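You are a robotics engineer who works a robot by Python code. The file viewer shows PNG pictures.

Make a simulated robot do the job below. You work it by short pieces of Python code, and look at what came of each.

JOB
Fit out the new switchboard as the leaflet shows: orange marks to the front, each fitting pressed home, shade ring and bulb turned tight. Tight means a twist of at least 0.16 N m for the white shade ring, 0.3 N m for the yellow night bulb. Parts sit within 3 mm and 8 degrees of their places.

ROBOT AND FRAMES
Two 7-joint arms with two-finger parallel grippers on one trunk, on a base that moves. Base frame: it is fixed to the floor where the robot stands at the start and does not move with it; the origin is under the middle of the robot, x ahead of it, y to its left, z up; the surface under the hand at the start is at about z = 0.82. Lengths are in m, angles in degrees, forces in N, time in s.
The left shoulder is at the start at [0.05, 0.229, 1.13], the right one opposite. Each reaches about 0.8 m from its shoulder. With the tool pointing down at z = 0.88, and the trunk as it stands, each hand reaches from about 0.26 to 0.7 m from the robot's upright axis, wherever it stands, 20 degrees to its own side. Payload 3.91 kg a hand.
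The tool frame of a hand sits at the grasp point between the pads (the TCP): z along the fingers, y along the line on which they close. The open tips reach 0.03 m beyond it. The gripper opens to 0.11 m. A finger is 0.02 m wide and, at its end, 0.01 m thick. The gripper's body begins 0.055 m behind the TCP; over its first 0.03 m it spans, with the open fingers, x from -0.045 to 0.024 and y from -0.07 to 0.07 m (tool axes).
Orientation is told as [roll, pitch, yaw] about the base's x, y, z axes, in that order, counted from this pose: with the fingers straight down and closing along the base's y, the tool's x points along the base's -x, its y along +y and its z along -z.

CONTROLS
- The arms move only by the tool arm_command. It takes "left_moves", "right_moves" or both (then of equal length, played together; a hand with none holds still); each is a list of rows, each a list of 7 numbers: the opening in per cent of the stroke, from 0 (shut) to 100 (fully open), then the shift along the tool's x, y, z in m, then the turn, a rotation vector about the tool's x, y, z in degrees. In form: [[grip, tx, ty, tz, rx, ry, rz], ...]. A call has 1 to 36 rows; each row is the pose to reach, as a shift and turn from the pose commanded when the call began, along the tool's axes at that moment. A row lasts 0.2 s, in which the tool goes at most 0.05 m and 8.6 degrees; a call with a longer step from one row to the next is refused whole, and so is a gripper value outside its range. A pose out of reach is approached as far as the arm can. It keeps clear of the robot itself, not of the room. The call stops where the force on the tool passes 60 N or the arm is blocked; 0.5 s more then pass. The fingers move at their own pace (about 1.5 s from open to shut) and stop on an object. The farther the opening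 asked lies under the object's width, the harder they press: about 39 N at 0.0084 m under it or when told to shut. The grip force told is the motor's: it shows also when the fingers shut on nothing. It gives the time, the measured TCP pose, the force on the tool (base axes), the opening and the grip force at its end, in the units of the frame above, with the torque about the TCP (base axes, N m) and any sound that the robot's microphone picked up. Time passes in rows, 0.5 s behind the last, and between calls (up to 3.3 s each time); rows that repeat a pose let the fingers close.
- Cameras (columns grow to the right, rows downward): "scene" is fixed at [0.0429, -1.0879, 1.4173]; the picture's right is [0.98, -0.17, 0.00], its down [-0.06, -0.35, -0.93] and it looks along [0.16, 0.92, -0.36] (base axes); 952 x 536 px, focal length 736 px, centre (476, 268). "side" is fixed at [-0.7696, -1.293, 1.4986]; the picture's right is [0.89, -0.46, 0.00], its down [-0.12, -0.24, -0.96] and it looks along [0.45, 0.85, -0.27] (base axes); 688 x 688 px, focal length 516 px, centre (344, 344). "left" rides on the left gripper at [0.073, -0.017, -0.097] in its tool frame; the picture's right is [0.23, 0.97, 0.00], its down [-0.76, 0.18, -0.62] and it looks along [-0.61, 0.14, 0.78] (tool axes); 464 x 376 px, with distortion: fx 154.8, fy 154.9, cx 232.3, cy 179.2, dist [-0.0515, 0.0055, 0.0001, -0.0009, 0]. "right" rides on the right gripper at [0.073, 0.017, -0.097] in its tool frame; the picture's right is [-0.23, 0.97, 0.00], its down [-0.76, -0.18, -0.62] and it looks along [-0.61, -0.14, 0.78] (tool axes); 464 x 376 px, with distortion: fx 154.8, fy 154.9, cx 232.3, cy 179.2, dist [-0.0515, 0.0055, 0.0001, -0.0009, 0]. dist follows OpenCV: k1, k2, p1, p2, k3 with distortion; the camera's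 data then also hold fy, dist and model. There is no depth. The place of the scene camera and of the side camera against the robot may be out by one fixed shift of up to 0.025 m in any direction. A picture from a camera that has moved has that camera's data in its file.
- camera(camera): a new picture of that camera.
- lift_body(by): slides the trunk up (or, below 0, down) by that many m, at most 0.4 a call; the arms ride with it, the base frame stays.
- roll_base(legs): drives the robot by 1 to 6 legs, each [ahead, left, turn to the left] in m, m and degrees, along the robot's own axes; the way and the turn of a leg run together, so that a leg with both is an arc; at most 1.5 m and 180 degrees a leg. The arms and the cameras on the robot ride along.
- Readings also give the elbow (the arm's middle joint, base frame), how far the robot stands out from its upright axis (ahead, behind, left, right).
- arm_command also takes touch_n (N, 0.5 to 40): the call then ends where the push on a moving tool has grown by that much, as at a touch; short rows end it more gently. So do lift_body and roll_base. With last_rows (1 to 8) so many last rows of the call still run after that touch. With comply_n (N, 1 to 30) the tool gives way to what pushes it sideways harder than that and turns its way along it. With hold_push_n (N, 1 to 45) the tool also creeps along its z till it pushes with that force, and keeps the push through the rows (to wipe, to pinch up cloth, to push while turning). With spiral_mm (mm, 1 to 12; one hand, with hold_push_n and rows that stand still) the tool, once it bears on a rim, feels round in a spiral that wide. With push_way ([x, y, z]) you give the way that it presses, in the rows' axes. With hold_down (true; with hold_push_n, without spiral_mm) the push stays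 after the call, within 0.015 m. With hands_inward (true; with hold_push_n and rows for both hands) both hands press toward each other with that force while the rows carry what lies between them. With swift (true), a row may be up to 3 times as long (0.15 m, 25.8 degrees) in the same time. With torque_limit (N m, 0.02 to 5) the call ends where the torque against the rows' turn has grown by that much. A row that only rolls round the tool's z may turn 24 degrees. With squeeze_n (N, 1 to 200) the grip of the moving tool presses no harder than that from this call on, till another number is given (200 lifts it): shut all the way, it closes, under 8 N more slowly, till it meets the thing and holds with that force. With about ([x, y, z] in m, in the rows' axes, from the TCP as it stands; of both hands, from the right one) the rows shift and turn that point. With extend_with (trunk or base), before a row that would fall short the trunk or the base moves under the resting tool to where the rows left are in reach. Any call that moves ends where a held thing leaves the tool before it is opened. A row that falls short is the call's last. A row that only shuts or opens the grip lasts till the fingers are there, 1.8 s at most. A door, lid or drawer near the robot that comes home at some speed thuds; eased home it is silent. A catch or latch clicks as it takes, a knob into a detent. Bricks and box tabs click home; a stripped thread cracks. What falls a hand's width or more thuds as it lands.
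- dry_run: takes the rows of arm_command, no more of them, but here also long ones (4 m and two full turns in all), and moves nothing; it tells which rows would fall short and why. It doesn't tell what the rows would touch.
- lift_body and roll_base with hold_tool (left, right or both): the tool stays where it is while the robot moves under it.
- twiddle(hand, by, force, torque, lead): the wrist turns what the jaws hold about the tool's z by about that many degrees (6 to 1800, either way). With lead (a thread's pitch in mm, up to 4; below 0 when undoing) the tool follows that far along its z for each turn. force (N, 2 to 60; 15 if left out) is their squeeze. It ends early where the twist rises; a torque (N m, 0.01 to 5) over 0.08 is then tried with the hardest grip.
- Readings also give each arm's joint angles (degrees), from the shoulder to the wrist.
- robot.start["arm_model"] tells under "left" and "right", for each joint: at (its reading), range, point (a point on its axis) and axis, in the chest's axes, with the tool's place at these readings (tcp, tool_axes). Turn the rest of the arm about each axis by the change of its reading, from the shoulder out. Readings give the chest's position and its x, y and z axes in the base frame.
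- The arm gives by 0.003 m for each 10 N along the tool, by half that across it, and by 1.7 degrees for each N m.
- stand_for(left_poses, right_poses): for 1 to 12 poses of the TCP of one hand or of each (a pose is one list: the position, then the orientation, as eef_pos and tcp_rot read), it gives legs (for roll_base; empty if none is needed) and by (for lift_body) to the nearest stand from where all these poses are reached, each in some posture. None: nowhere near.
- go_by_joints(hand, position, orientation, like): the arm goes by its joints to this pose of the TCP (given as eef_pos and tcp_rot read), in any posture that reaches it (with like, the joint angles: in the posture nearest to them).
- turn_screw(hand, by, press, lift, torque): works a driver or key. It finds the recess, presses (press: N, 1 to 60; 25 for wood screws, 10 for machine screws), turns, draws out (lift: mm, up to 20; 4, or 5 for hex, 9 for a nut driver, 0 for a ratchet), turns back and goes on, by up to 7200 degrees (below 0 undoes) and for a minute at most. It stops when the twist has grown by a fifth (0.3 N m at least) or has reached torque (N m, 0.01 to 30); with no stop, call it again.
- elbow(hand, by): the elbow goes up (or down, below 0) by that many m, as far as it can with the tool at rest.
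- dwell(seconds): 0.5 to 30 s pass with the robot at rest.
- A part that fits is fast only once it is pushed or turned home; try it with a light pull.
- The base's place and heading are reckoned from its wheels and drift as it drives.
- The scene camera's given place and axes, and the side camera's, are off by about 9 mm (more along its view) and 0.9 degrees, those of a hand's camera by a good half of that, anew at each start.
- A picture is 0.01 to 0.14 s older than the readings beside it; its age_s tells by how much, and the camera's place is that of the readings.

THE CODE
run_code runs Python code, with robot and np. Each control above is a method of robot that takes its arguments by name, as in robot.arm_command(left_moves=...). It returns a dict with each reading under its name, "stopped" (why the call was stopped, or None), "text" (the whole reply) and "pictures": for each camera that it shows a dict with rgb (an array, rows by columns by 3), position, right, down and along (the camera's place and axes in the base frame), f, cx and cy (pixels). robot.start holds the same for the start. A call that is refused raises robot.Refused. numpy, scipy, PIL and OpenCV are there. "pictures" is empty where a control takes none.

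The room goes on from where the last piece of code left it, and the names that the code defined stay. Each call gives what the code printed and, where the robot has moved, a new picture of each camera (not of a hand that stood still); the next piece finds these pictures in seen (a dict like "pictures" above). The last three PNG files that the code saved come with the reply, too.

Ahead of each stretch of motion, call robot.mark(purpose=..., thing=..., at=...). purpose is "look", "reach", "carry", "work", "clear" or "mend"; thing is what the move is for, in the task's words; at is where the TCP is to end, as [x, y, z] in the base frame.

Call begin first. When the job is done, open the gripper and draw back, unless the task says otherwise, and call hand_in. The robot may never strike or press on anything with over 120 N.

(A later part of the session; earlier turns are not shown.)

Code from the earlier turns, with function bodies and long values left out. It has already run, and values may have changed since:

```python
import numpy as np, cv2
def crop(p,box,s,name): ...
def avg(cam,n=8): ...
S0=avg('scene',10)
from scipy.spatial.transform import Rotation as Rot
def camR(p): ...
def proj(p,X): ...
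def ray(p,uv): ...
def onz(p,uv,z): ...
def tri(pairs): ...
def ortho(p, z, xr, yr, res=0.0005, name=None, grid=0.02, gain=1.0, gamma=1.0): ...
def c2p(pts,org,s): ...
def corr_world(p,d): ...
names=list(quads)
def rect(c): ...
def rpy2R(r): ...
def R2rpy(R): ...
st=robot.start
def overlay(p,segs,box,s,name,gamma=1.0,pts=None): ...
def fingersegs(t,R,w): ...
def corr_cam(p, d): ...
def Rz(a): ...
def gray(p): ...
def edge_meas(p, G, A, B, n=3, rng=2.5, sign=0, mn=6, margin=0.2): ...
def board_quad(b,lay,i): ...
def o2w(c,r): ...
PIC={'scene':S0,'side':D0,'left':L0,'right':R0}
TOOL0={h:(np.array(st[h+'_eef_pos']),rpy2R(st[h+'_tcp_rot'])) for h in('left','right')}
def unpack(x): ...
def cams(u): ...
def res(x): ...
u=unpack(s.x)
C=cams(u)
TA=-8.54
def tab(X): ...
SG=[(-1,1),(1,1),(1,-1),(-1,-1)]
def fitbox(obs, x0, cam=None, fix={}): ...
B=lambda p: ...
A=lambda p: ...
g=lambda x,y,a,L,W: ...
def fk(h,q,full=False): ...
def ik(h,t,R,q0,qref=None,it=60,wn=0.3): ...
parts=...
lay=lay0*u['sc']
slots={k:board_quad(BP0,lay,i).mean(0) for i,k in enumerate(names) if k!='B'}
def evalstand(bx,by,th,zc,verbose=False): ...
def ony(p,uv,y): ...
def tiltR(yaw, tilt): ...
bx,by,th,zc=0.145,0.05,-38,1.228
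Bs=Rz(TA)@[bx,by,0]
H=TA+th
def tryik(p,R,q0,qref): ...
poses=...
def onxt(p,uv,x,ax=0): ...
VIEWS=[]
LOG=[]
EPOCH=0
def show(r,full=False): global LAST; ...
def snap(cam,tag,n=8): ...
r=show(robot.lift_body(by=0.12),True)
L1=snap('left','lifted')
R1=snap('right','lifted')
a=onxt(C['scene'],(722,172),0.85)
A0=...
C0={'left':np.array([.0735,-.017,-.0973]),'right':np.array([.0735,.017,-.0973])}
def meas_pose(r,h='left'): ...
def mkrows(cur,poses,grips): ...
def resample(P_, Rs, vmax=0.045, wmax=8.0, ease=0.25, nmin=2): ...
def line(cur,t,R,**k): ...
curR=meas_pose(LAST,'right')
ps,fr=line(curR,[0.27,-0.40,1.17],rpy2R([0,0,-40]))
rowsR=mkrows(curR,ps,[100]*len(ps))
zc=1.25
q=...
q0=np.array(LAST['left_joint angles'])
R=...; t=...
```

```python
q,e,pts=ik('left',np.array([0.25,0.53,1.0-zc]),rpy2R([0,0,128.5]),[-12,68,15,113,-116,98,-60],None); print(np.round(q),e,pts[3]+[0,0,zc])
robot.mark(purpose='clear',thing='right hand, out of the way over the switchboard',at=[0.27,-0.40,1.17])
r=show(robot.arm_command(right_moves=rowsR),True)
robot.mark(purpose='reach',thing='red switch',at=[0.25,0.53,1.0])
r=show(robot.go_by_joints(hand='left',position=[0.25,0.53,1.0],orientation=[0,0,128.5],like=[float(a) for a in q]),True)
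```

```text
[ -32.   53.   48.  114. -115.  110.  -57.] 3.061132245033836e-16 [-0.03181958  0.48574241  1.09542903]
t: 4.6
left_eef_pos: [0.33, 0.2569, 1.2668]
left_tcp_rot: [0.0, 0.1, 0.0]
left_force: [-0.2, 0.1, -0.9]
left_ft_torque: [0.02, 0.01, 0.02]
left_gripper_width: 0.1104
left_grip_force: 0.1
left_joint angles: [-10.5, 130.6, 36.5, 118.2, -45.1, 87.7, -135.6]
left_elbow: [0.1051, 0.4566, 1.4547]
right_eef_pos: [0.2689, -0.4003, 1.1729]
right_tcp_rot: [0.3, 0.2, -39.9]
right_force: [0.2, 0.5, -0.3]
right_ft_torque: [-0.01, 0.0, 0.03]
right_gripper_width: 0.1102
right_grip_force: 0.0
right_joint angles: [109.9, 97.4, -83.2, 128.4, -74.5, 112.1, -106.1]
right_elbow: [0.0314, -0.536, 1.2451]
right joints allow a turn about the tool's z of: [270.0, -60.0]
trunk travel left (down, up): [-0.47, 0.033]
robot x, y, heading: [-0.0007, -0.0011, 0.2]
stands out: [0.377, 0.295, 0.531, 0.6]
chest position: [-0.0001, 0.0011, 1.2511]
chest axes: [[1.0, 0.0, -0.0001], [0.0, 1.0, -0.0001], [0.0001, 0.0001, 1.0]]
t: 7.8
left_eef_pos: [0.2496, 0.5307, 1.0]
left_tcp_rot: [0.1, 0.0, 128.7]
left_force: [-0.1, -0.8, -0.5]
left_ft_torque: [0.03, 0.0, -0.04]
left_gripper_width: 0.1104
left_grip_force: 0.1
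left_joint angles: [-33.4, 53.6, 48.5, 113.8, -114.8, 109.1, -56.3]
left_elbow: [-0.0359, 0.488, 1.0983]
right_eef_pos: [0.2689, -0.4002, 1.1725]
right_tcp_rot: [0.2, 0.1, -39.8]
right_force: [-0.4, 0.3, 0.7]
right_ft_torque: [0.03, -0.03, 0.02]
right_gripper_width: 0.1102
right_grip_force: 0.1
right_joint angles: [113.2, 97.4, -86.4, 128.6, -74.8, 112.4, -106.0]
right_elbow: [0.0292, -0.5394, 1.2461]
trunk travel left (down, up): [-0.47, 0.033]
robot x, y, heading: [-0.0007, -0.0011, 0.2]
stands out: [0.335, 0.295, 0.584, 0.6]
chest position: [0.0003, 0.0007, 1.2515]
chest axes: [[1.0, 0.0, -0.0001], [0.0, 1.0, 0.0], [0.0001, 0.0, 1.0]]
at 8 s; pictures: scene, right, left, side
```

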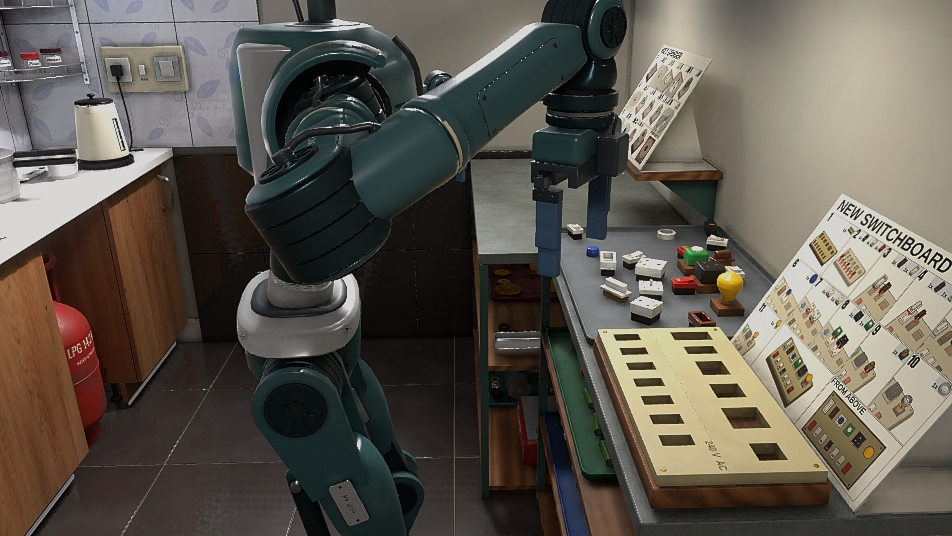

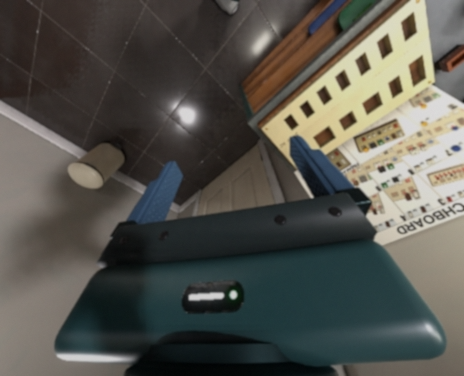

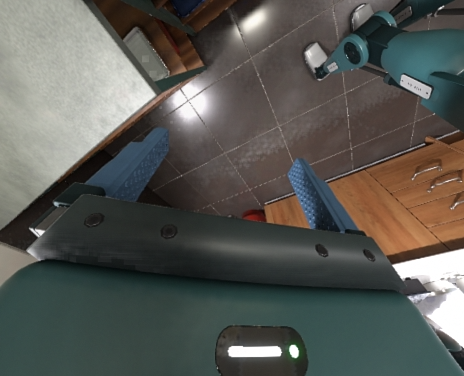

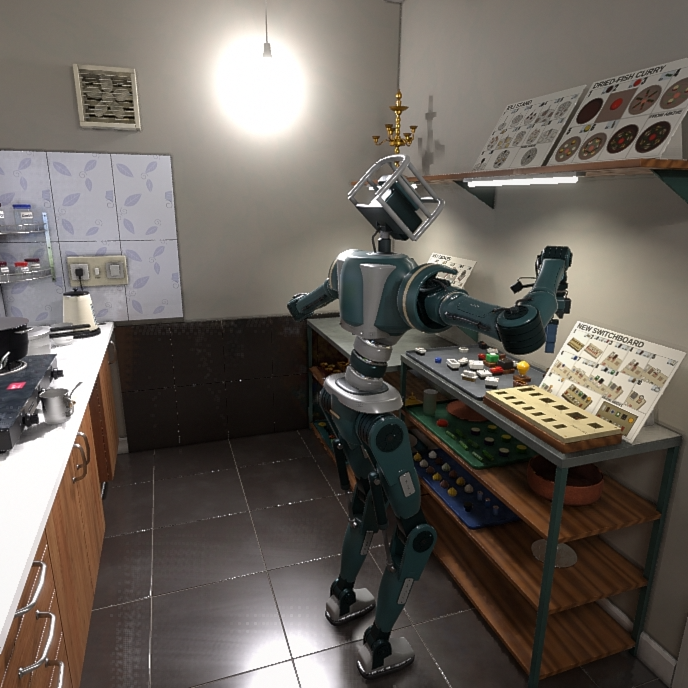

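```python
S2=snap('scene','parked',6); R2=snap('right','parked'); D2=snap('side','parked',4)
def leg_to(bx,by,H,cur):
    D=(Rz(TA)@[bx,by,0])[:2]-np.array(cur[:2]); dth=H-cur[2]; a=np.radians(dth)
    k=np.sinc(a/2/np.pi); v=(Rz(-(cur[2]+dth/2))@[D[0],D[1],0])[:2]/k
    return [float(v[0]),float(v[1]),float(dth)]
lg=leg_to(0.07,0.15,-46.5,LAST['robot x, y, heading']); print(lg)
robot.mark(purpose='reach',thing='red switch',at=[0.65,0.32,1.0])
r=show(robot.roll_base(legs=[lg]),True); EPOCH=1
print(tab([*r['robot x, y, heading'][:2],0]))
```

```text
[0.03096196527383893, 0.1687248695253977, -46.7]
t: 10.4
left_eef_pos: [0.6457, 0.3336, 0.9993]
left_tcp_rot: [0.1, 0.1, 83.2]
left_force: [-0.2, 1.1, 0.6]
left_ft_torque: [-0.03, -0.02, 0.0]
left_gripper_width: 0.1104
left_grip_force: 0.1
left_joint angles: [-33.4, 53.6, 48.5, 113.8, -114.8, 109.1, -56.3]
left_elbow: [0.4129, 0.5074, 1.1015]
right_eef_pos: [-0.0032, -0.332, 1.1732]
right_tcp_rot: [0.0, 0.1, -85.2]
right_force: [0.6, -0.3, 0.3]
right_ft_torque: [0.02, 0.0, 0.0]
right_gripper_width: 0.1102
right_grip_force: 0.1
right_joint angles: [113.2, 97.4, -86.4, 128.6, -74.8, 112.4, -106.0]
right_elbow: [-0.2664, -0.2574, 1.2459]
trunk travel left (down, up): [-0.471, 0.032]
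robot x, y, heading: [0.0901, 0.146, -45.4]
stands out: [0.335, 0.295, 0.584, 0.6]
chest position: [0.0918, 0.1414, 1.2511]
chest axes: [[0.7024, -0.7118, 0.0001], [0.7118, 0.7024, 0.0], [-0.0001, 0.0001, 1.0]]
[0.06742003 0.15776105 0.        ]
at 10 s; pictures: scene, right, left, side
```

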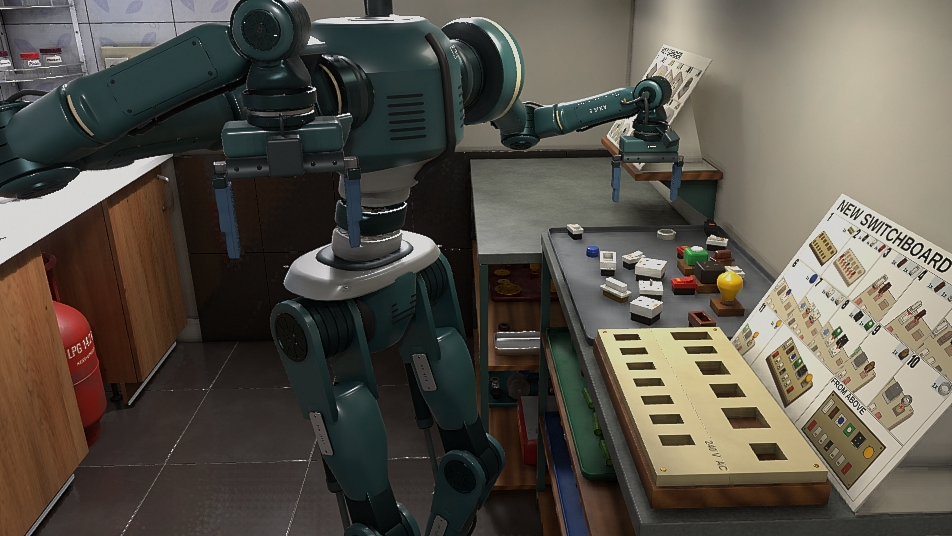

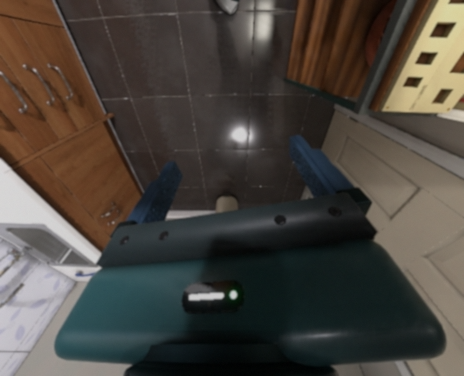

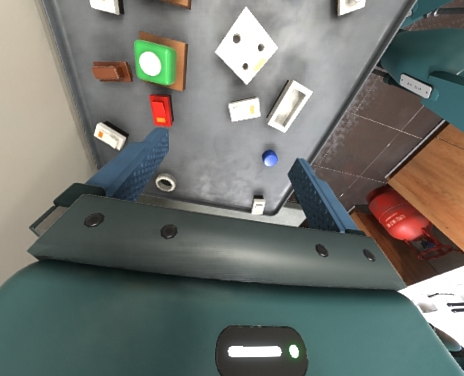

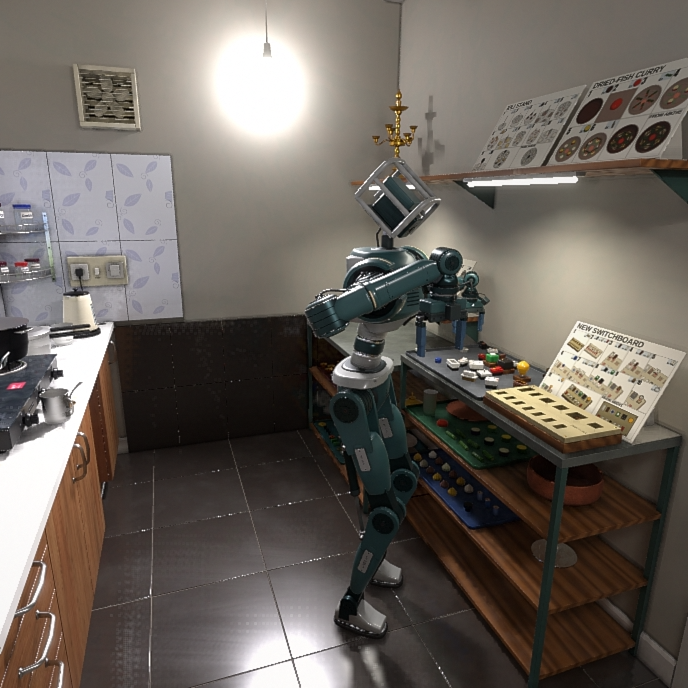

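```python
L3=snap('left','drive1'); S3=snap('scene','drive1',4); R3=snap('right','drive1')
crop(L3,(60,0,380,230),4.5,'a.png')
lg=leg_to(0.152,0.15,-46.0,LAST['robot x, y, heading']); lg[2]=0.0; print(lg)
robot.mark(purpose='reach',thing='red switch',at=[0.73,0.315,1.0])
r=show(robot.roll_base(legs=[lg])); EPOCH=2
print(tab([*r['robot x, y, heading'][:2],0]))
L4=snap('left','drive2'); S4=snap('scene','drive2',4); R4=snap('right','drive2')
crop(L4,(60,0,380,230),4.5,'b.png')
```

```text
[0.072094494284634, 0.04490494874301371, 0.0]
t: 13.5 | left_eef_pos: [0.6832, 0.3276, 0.9991] | left_tcp_rot: [0.1, 0.1, 83.2] | left_force: [-1.3, 0.0, -0.1] | left_ft_torque: [0.02, 0.0, 0.03] | left_gripper_width: 0.1104 | left_grip_force: 0.1 | left_joint angles: [-33.5, 53.6, 48.5, 113.8, -114.8, 109.1, -56.3] | left_elbow: [0.4523, 0.4992, 1.1012] | robot x, y, heading: [0.1296, 0.1347, -45.1] | chest position: [0.1302, 0.1335, 1.2501] | stops so far: 1 | stopped in leg 1: the robot was blocked (the scanner: something stands in the base's way); the commanded pose is now the measured one | 
[0.10816012 0.15245208 0.        ]
at 14 s; pictures: scene, right, left, side, a.png, b.png
```

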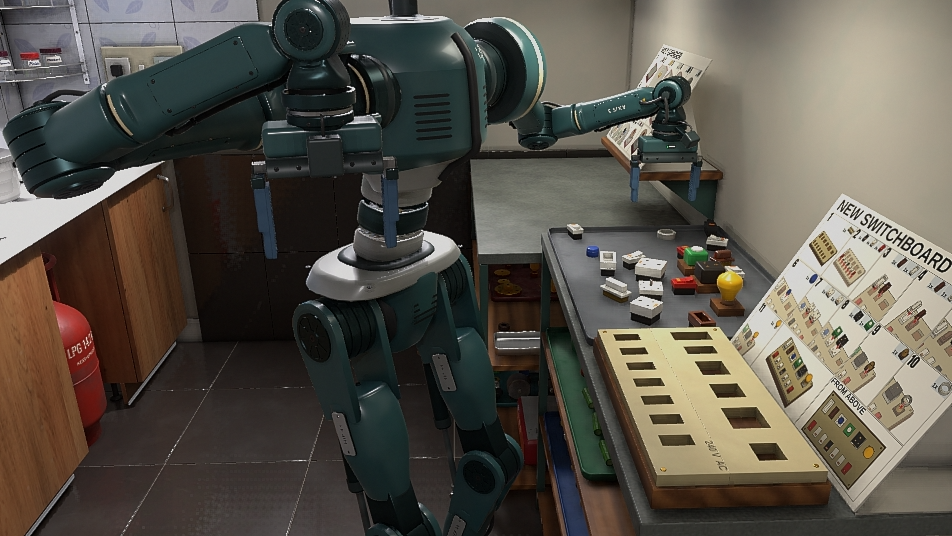

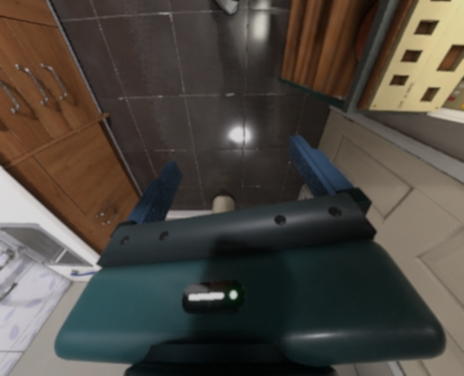

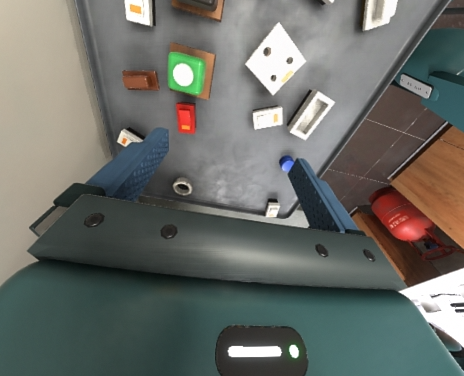

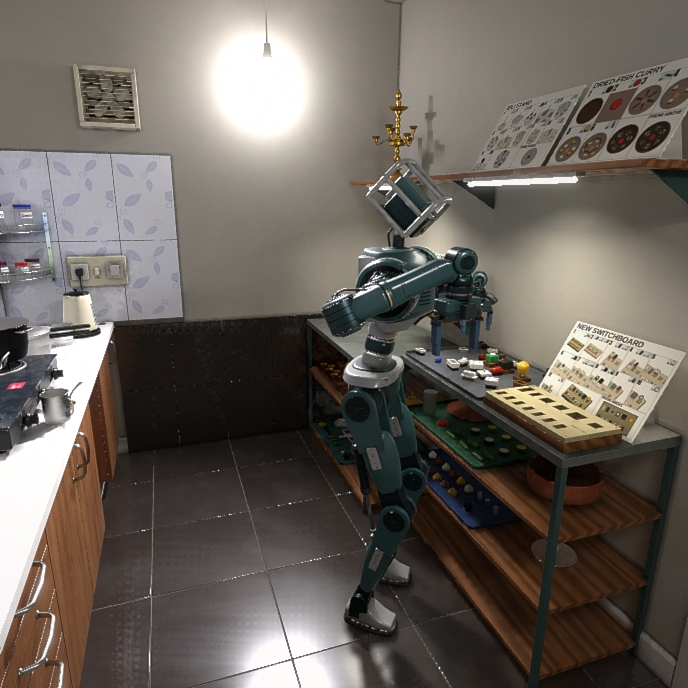

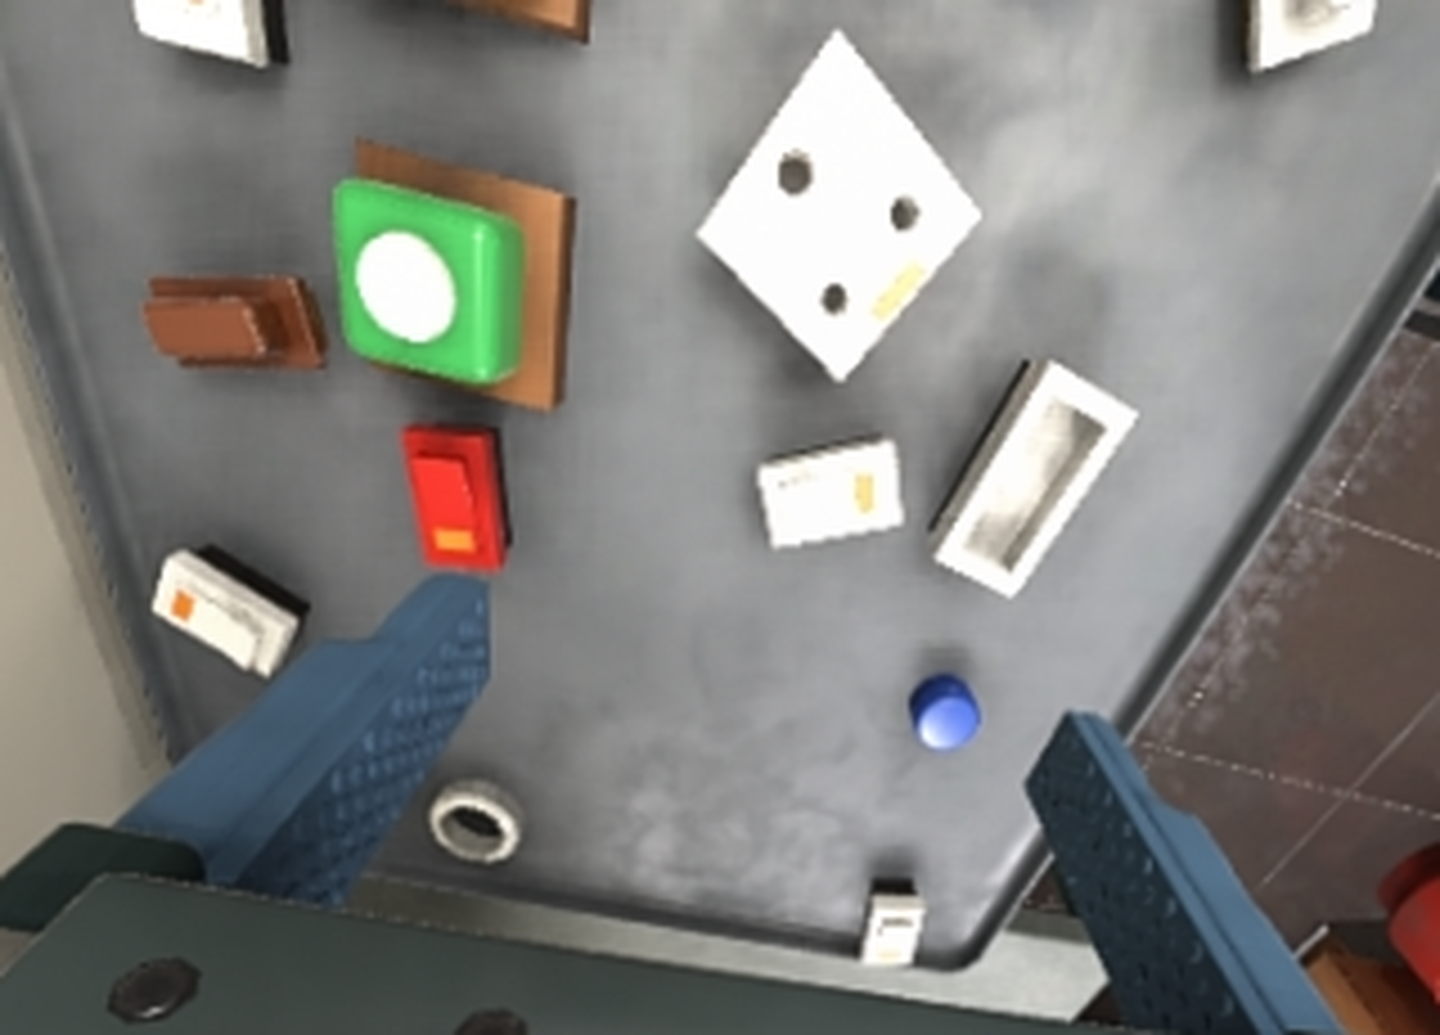

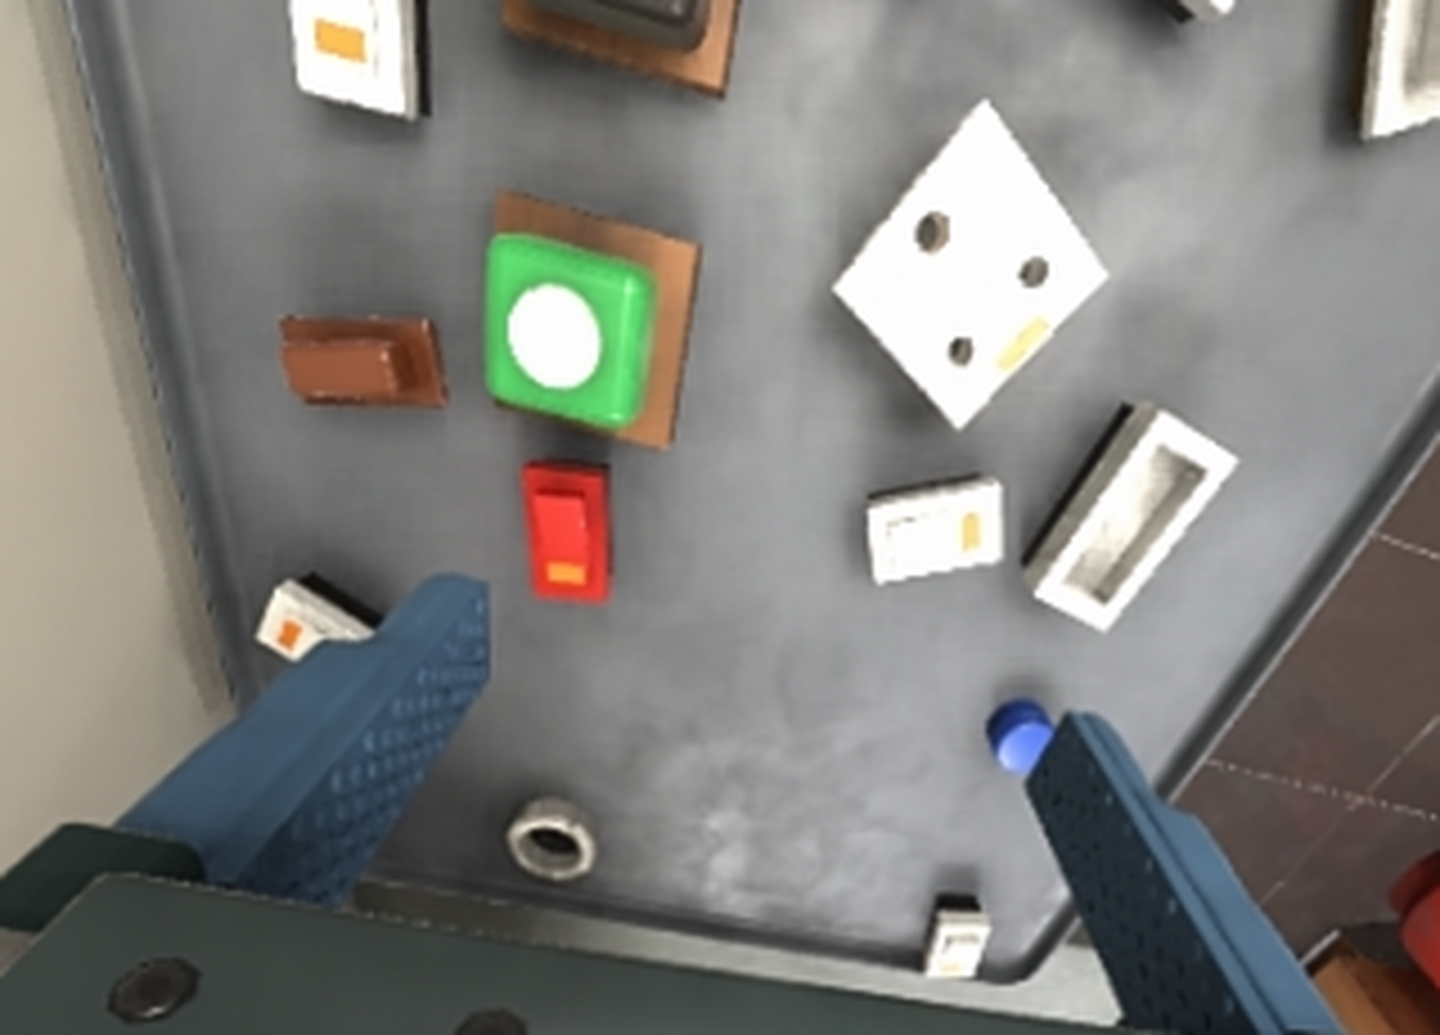

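```python
for i,v in enumerate(VIEWS): print(i,v['cam'],v['tag'],v['ep'],end='; ')
VIEWS[0]['read']=VIEWS[1]['read']=VIEWS[2]['read']=VIEWS[3]['read']={k:v for k,v in st.items() if k!='pictures'}
PAR={}; PRI={}
def setp(k,v,sd,mean=None):
    PAR[k]=np.array(v,float); PRI[k]=(np.array(v if mean is None else mean,float),np.ones(len(v))*np.array(sd,float))
rad=np.radians
setp('scene',u['scene']+np.r_[camR(S0)@u['shift'],0,0,0],[.016]*3+[rad(.8)]*3,np.zeros(6))
for h in('left','right'): setp(h,u[h],[.004,.004,.007]+[rad(.45)]*3,np.zeros(6))
setp('board',u['b'],[.02,.02,.02,3]); setp('zt',[0.823],[0.01])
setp('rows',[lay[1:8,0].mean(),lay[8:,0].mean(),lay[1,1],(lay[1,1]-lay[7,1])/6],0.01)
setp('ry',lay[8:,1],0.01); setp('hF',[.0414,.0221],.003); setp('hR',lay[8:,2:].ravel(),.003); setp('hB',lay[0,2:],.01)
setp('fg',[.0095,.03],[.001,.0004]); setp('bias',[0,0,0,0,0,0],0.3)
setp('ep0',[0,0,0],1e-6)
for e in(1,2): setp('ep%d'%e,[0,0,0],[.01,.01,1.0])
DIM={'sw':[.045,.024,.014,.024],'WB':[.0646,.0329,.015,.031],'BB':[.051,.028,.015,.031],'BS':[.052,.052,.015,.0325],'SS':[.0442,.040,.015,.0324],'RG':[.044,.044,.015,.024],
     'WC':[.057,.027,.012,.016],'BC':[.044,.022,.012,.016]}
for k,v in DIM.items(): setp('d'+k,v,[.003,.003,.002,.003])
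KIND={k:'sw' for k in('W1','W2','W3','W4','RA','RB','BK')}; KIND.update({k:k for k in DIM if k!='sw'})
for k,v in parts.items(): setp(k,v,[.02,.02,20])
def get_lay(P):
    r=P['rows']; L=np.zeros((14,4)); L[0,2:]=P['hB']
    L[1:8,0]=r[0]; L[1:8,1]=r[2]-r[3]*np.arange(7); L[1:8,2:]=P['hF']
    L[8:,0]=r[1]; L[8:,1]=P['ry']; L[8:,2:]=P['hR'].reshape(6,2); return L
PIV=np.array([0.55,0.0,0])
def epT(P,e):   # reckoned frame of epoch e -> world
    d=P['ep%d'%e]; R=Rz(d[2]); return R,PIV+np.array([d[0],d[1],0])-R@PIV
def tool_of(v,h):
    r=v['read']; t=np.array(r[h+'_eef_pos']); R=rpy2R(r[h+'_tcp_rot'])
    p=v['p'] if v['cam']==h else None
    if p is None:
        for w in VIEWS:
            if w['cam']==h and w['read']['t']==r['t']: p=w['p']
    if p is not None:
        u_,s_,vt=np.linalg.svd(R+camR(p).T@A0[h]); R=u_@vt; t=(t+np.asarray(p['position'])-R@C0[h])/2
    return t,R
def tool_w(P,v,h):
    c=v.setdefault('tc',{})
    if h not in c: c[h]=tool_of(v,h)
    t,R=c[h]; k='n%s%.2f'%(h[0],v['read']['t'])
    if k in P: t=t+P[k][:3]; R=Rot.from_rotvec(P[k][3:]).as_matrix()@R
    Re,te=epT(P,v['ep']); return Re@t+te,Re@R
def cam_in_tool(P,h):
    d=P[h]; return C0[h]+A0[h].T@d[:3],Rot.from_rotvec(d[3:]).as_matrix()@A0[h]
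def cam_at(P,h,t,R,p):
    c,A=cam_in_tool(P,h); q=dict(p); q['position']=t+R@c; q['right'],q['down'],q['along']=A@R.T; return q
def vcam(P,v):
    if v['cam']=='scene': return corr_cam(v['p'],P['scene'])
    if v['cam']=='side': q=dict(C['side']); q['rgb']=v['p']['rgb']; q['f32']=v['p']['f32']; return q
    return cam_at(P,v['cam'],*tool_w(P,v,v['cam']),v['p'])
def addnoise(v,h): 
    k='n%s%.2f'%(h[0],v['read']['t'])
    if k not in PAR: setp(k,np.zeros(6),[.0006]*3+[rad(.06)]*3)
def obj_frame(P,o):  # -> origin, R, (L,W,z0,z1)
    if o in names:
        L=get_lay(P)[names.index(o)]; b=P['board']; R=Rz(b[3]); return b[:3]+R@[L[0],L[1],0],R,(L[2],L[3],0,0)
    p=P[o]; return np.array([p[0],p[1],P['zt'][0]]),Rz(p[2]),tuple(P['d'+KIND[o]])
def obj_pts(P,o,loc):  # loc rows: sx,sy,level(0..1)
    c,R,d=obj_frame(P,o); return c+np.c_[loc[:,0]*d[0]/2,loc[:,1]*d[1]/2,d[2]+loc[:,2]*(d[3]-d[2])]@R.T
def hit_box(o,X,c,R,lo,hi):
    a=R.T@(o-c); d=R.T@(X-o); d=np.where(np.abs(d)<1e-9,1e-9,d)
    t1=(np.array(lo)-a)/d; t2=(np.array(hi)-a)/d
    tn=np.minimum(t1,t2).max(); tf=np.maximum(t1,t2).min(); return tn<tf and tn<1 and tf>0
EXTRA={'GP':(.058,.055,.05),'BP':(.06,.06,.05),'BU':(.05,.05,.09),'LH':(.04,.04,.05),'KN':(.022,.022,.018),'RI':(.036,.036,.012)}
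GONE={}   # part -> time it left the tray
PLACED={} # slot -> (time, L,W,H)
def occluders(P,v,skip):
    B=[]; tv=v['read']['t']
    for k in parts:
        if k==skip or GONE.get(k,1e9)<=tv: continue
        if k in KIND:
            c,R,d=obj_frame(P,k); top=d[3]+(.004 if KIND[k]=='sw' else .015 if k in('WC','BC') else 0)
            B.append((c,R,(-d[0]/2-.002,-d[1]/2-.002,0),(d[0]/2+.002,d[1]/2+.002,top+.002)))
        else:
            e=EXTRA[k]; B.append((np.array([*P[k][:2],P['zt'][0]]),Rz(P[k][2]),(-e[0]/2,-e[1]/2,0),(e[0]/2,e[1]/2,e[2])))
    for k,(tp,L,W,Hh) in PLACED.items():
        if tp<=tv: c,R,d=obj_frame(P,k); B.append((c,R,(-L/2-.002,-W/2-.002,-.001),(L/2+.002,W/2+.002,Hh+.002)))
    if skip not in names:
        c,R,d=obj_frame(P,'B'); B.append((c,R,(-d[0]/2,-d[1]/2,-.04),(d[0]/2,d[1]/2,.002)))
    for h in('left','right'):
        t,R=tool_w(P,v,h); w=v['read'][h+'_gripper_width']/2
        B.append((t,R,(-.03,-.078,-.13),(.027,.078,-.05)))
        for s in(1,-1):
            B.append((t,R,(-.012,min(s*(w-.002),s*(w+.012)),-.06),(.012,max(s*(w-.002),s*(w+.012)),.032)))
            B.append((t,R,(-.013,min(s*(w-.002),s*(w+.022)),-.06),(.013,max(s*(w-.002),s*(w+.022)),.008)))
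        if h=='left' and v.get('held'): B.append((t,R,*v['held']))
    return B
EOBS={}; POBS=[]
def measure(iv,o,rng=2.0,P=None):
    P=P or PAR; v=VIEWS[iv]; q=vcam(P,v); src=v['p']['f32']; hole=o in names
    G=v.setdefault('G',{}); ch='red' if o in('RA','RB','BB','BC') else 'g'
    if ch not in G: G[ch]=src.mean(2) if ch=='g' else (src[...,0]-src[...,1])
    c,R,d=obj_frame(P,o); occ=occluders(P,v,o); cl=R.T@(q['position']-c); out=[]
    for a,b,nrm in[((1,1),(1,-1),(1,0)),((1,-1),(-1,-1),(0,-1)),((-1,-1),(-1,1),(-1,0)),((-1,1),(1,1),(0,1))]:
        facing=cl[0]*nrm[0]+cl[1]*nrm[1]-abs(nrm[0])*d[0]/2-abs(nrm[1])*d[1]/2>0
        if o=='B' and (facing or nrm==(1,0)): continue
        lv=1 if hole or not facing else 0
        if not hole and o in('WC','BC') and not facing: continue
        A_,B_=obj_pts(P,o,np.array([[*a,lv],[*b,lv]],float))
        ln=np.linalg.norm(proj(q,A_)-proj(q,B_)); n=int(np.clip(ln/6,1,6 if o=='B' else 4))
        if ln<5 or (A_-q['position'])@q['along']<0.03: continue
        mid=(A_+B_)/2; dn=proj(q,mid+R@[nrm[0]*1e-4,nrm[1]*1e-4,0])-proj(q,mid); e=proj(q,B_)-proj(q,A_)
        so=np.sign(dn@[e[1],-e[0]]); bright_out=(hole and o!='B') or o=='BK'
        for f,uv,nr,stg in edge_meas(q,G[ch],A_,B_,n=n,rng=rng,sign=so*(1 if bright_out else -1),mn=8,margin=max(.15,min(.45,2.5/ln))):
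            X=A_+(B_-A_)*f
            if np.linalg.norm(uv-[q['cx'],q['cy']])>245 and v['cam']!='scene': continue
            if any(hit_box(q['position'],X+(q['position']-X)*1e-3,*bx_) for bx_ in occ): continue
            out.append([a[0]+(b[0]-a[0])*f,a[1]+(b[1]-a[1])*f,lv,*uv,*(nr*so*(1 if not bright_out else -1))])
    if out: EOBS[iv,o]=np.array(out)
    else: EOBS.pop((iv,o),None)
    return len(out)
BI={'scene':0,'left':1,'right':2}
def residuals(P,keys=None,detail=False):
    r=[]; cq={}; det={}
    def cam(iv):
        if iv not in cq: cq[iv]=vcam(P,VIEWS[iv])
        return cq[iv]
    for (iv,o),E in EOBS.items():
        if keys is not None and (iv,o) not in keys: continue
        e=((E[:,3:5]-proj(cam(iv),obj_pts(P,o,E[:,:3])))*E[:,5:7]).sum(1)-P['bias'][BI[VIEWS[iv]['cam']]+(0 if o in names else 3)]
        det[iv,o]=e; r.append(e/(0.3 if o in names else 0.45))
    if keys is None:
      for iv,h,sx,sy,uv,sg in POBS:
        v=VIEWS[iv]; t,R=tool_w(P,v,h); X=t+R@[sx*P['fg'][0],sy*v['read'][h+'_gripper_width']/2,P['fg'][1]]
        e=uv-proj(cam(iv),X); det[iv,h,sx,sy]=e; r.append(e/sg)
    return det if detail else np.concatenate(r)
def solve(free=None,keys=None,sd=False):
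    free=free or list(PAR); sz=[len(PAR[k]) for k in free]; cut=np.cumsum(sz)[:-1]
    sdv=np.concatenate([PRI[k][1] for k in free]); mu=np.concatenate([PRI[k][0] for k in free])
    def mk(z): P=dict(PAR); P.update(zip(free,np.split(mu+z*sdv,cut))); return P
    z=(np.concatenate([PAR[k] for k in free])-mu)/sdv
    for it in range(4):
        r=residuals(mk(z),keys); w=1/np.sqrt(1+(r/1.5)**2)
        J=np.array([(residuals(mk(z+1e-4*np.eye(len(z))[i]),keys)-r)/1e-4 for i in range(len(z))]).T if it in(0,2) else J
        for j in range(4):
            Hs=(J*w[:,None]).T@(J*w[:,None])+np.eye(len(z)); dz=-np.linalg.solve(Hs,(J*w[:,None]).T@(r*w)+z); w=1/np.sqrt(1+((r+J@dz)/1.5)**2)
        z=z+dz
    PAR.update(mk(z)); r=residuals(PAR,keys)
    SD.update(zip(free,np.split(np.sqrt(np.diag(np.linalg.inv(Hs)))*sdv,cut)))
    return len(r),round(float(np.median(np.abs(r))),2)
SD={}
def wire(P,o):
    c,R,d=obj_frame(P,o); s=np.array(SG+SG[:1],float)
    out=[obj_pts(P,o,np.c_[s,np.ones(5)])]
    if o not in names: out.append(obj_pts(P,o,np.c_[s,np.zeros(5)]))
    return out
def view(iv,box,s,name,objs=None,gamma=1.0):
    v=VIEWS[iv]; q=vcam(PAR,v); objs=objs if objs is not None else [o for o in list(KIND)+names if GONE.get(o,1e9)>v['read']['t']]
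    segs=[w for o in objs for w in wire(PAR,o) if ((w-q['position'])@q['along']).min()>0.03 and np.abs((w-q['position'])@camR(q).T[:,:2]/((w-q['position'])@q['along'])[:,None]).max()<2.2]
    for h in('left','right'):
        if v['cam'] in(h,'scene'): segs+=fingersegs(*tool_w(PAR,v,h),v['read'][h+'_gripper_width'])
    pts=[e[3:5] for (i,o),E in EOBS.items() if i==iv for e in E]
    overlay(q,segs,box,s,name,gamma,pts)
iL3=[i for i,v in enumerate(VIEWS) if v['cam']=='left' and v['tag']=='drive1'][0]; iS3=iL3+1
view(iL3,(60,0,380,230),4.5,'a.png'); view(iS3,(590,110,750,300),7,'b.png'); view(iS3,(190,110,400,280),6,'c.png')
```

```text
0 scene start 0; 1 side start 0; 2 left start 0; 3 right start 0; 4 left lifted 0; 5 right lifted 0; 6 scene lifted 0; 7 scene parked 0; 8 right parked 0; 9 side parked 0; 10 left drive1 1; 11 scene drive1 1; 12 right drive1 1; 13 left drive2 2; 14 scene drive2 2; 15 right drive2 2;
at 14 s; pictures: a.png, b.png, c.png
```

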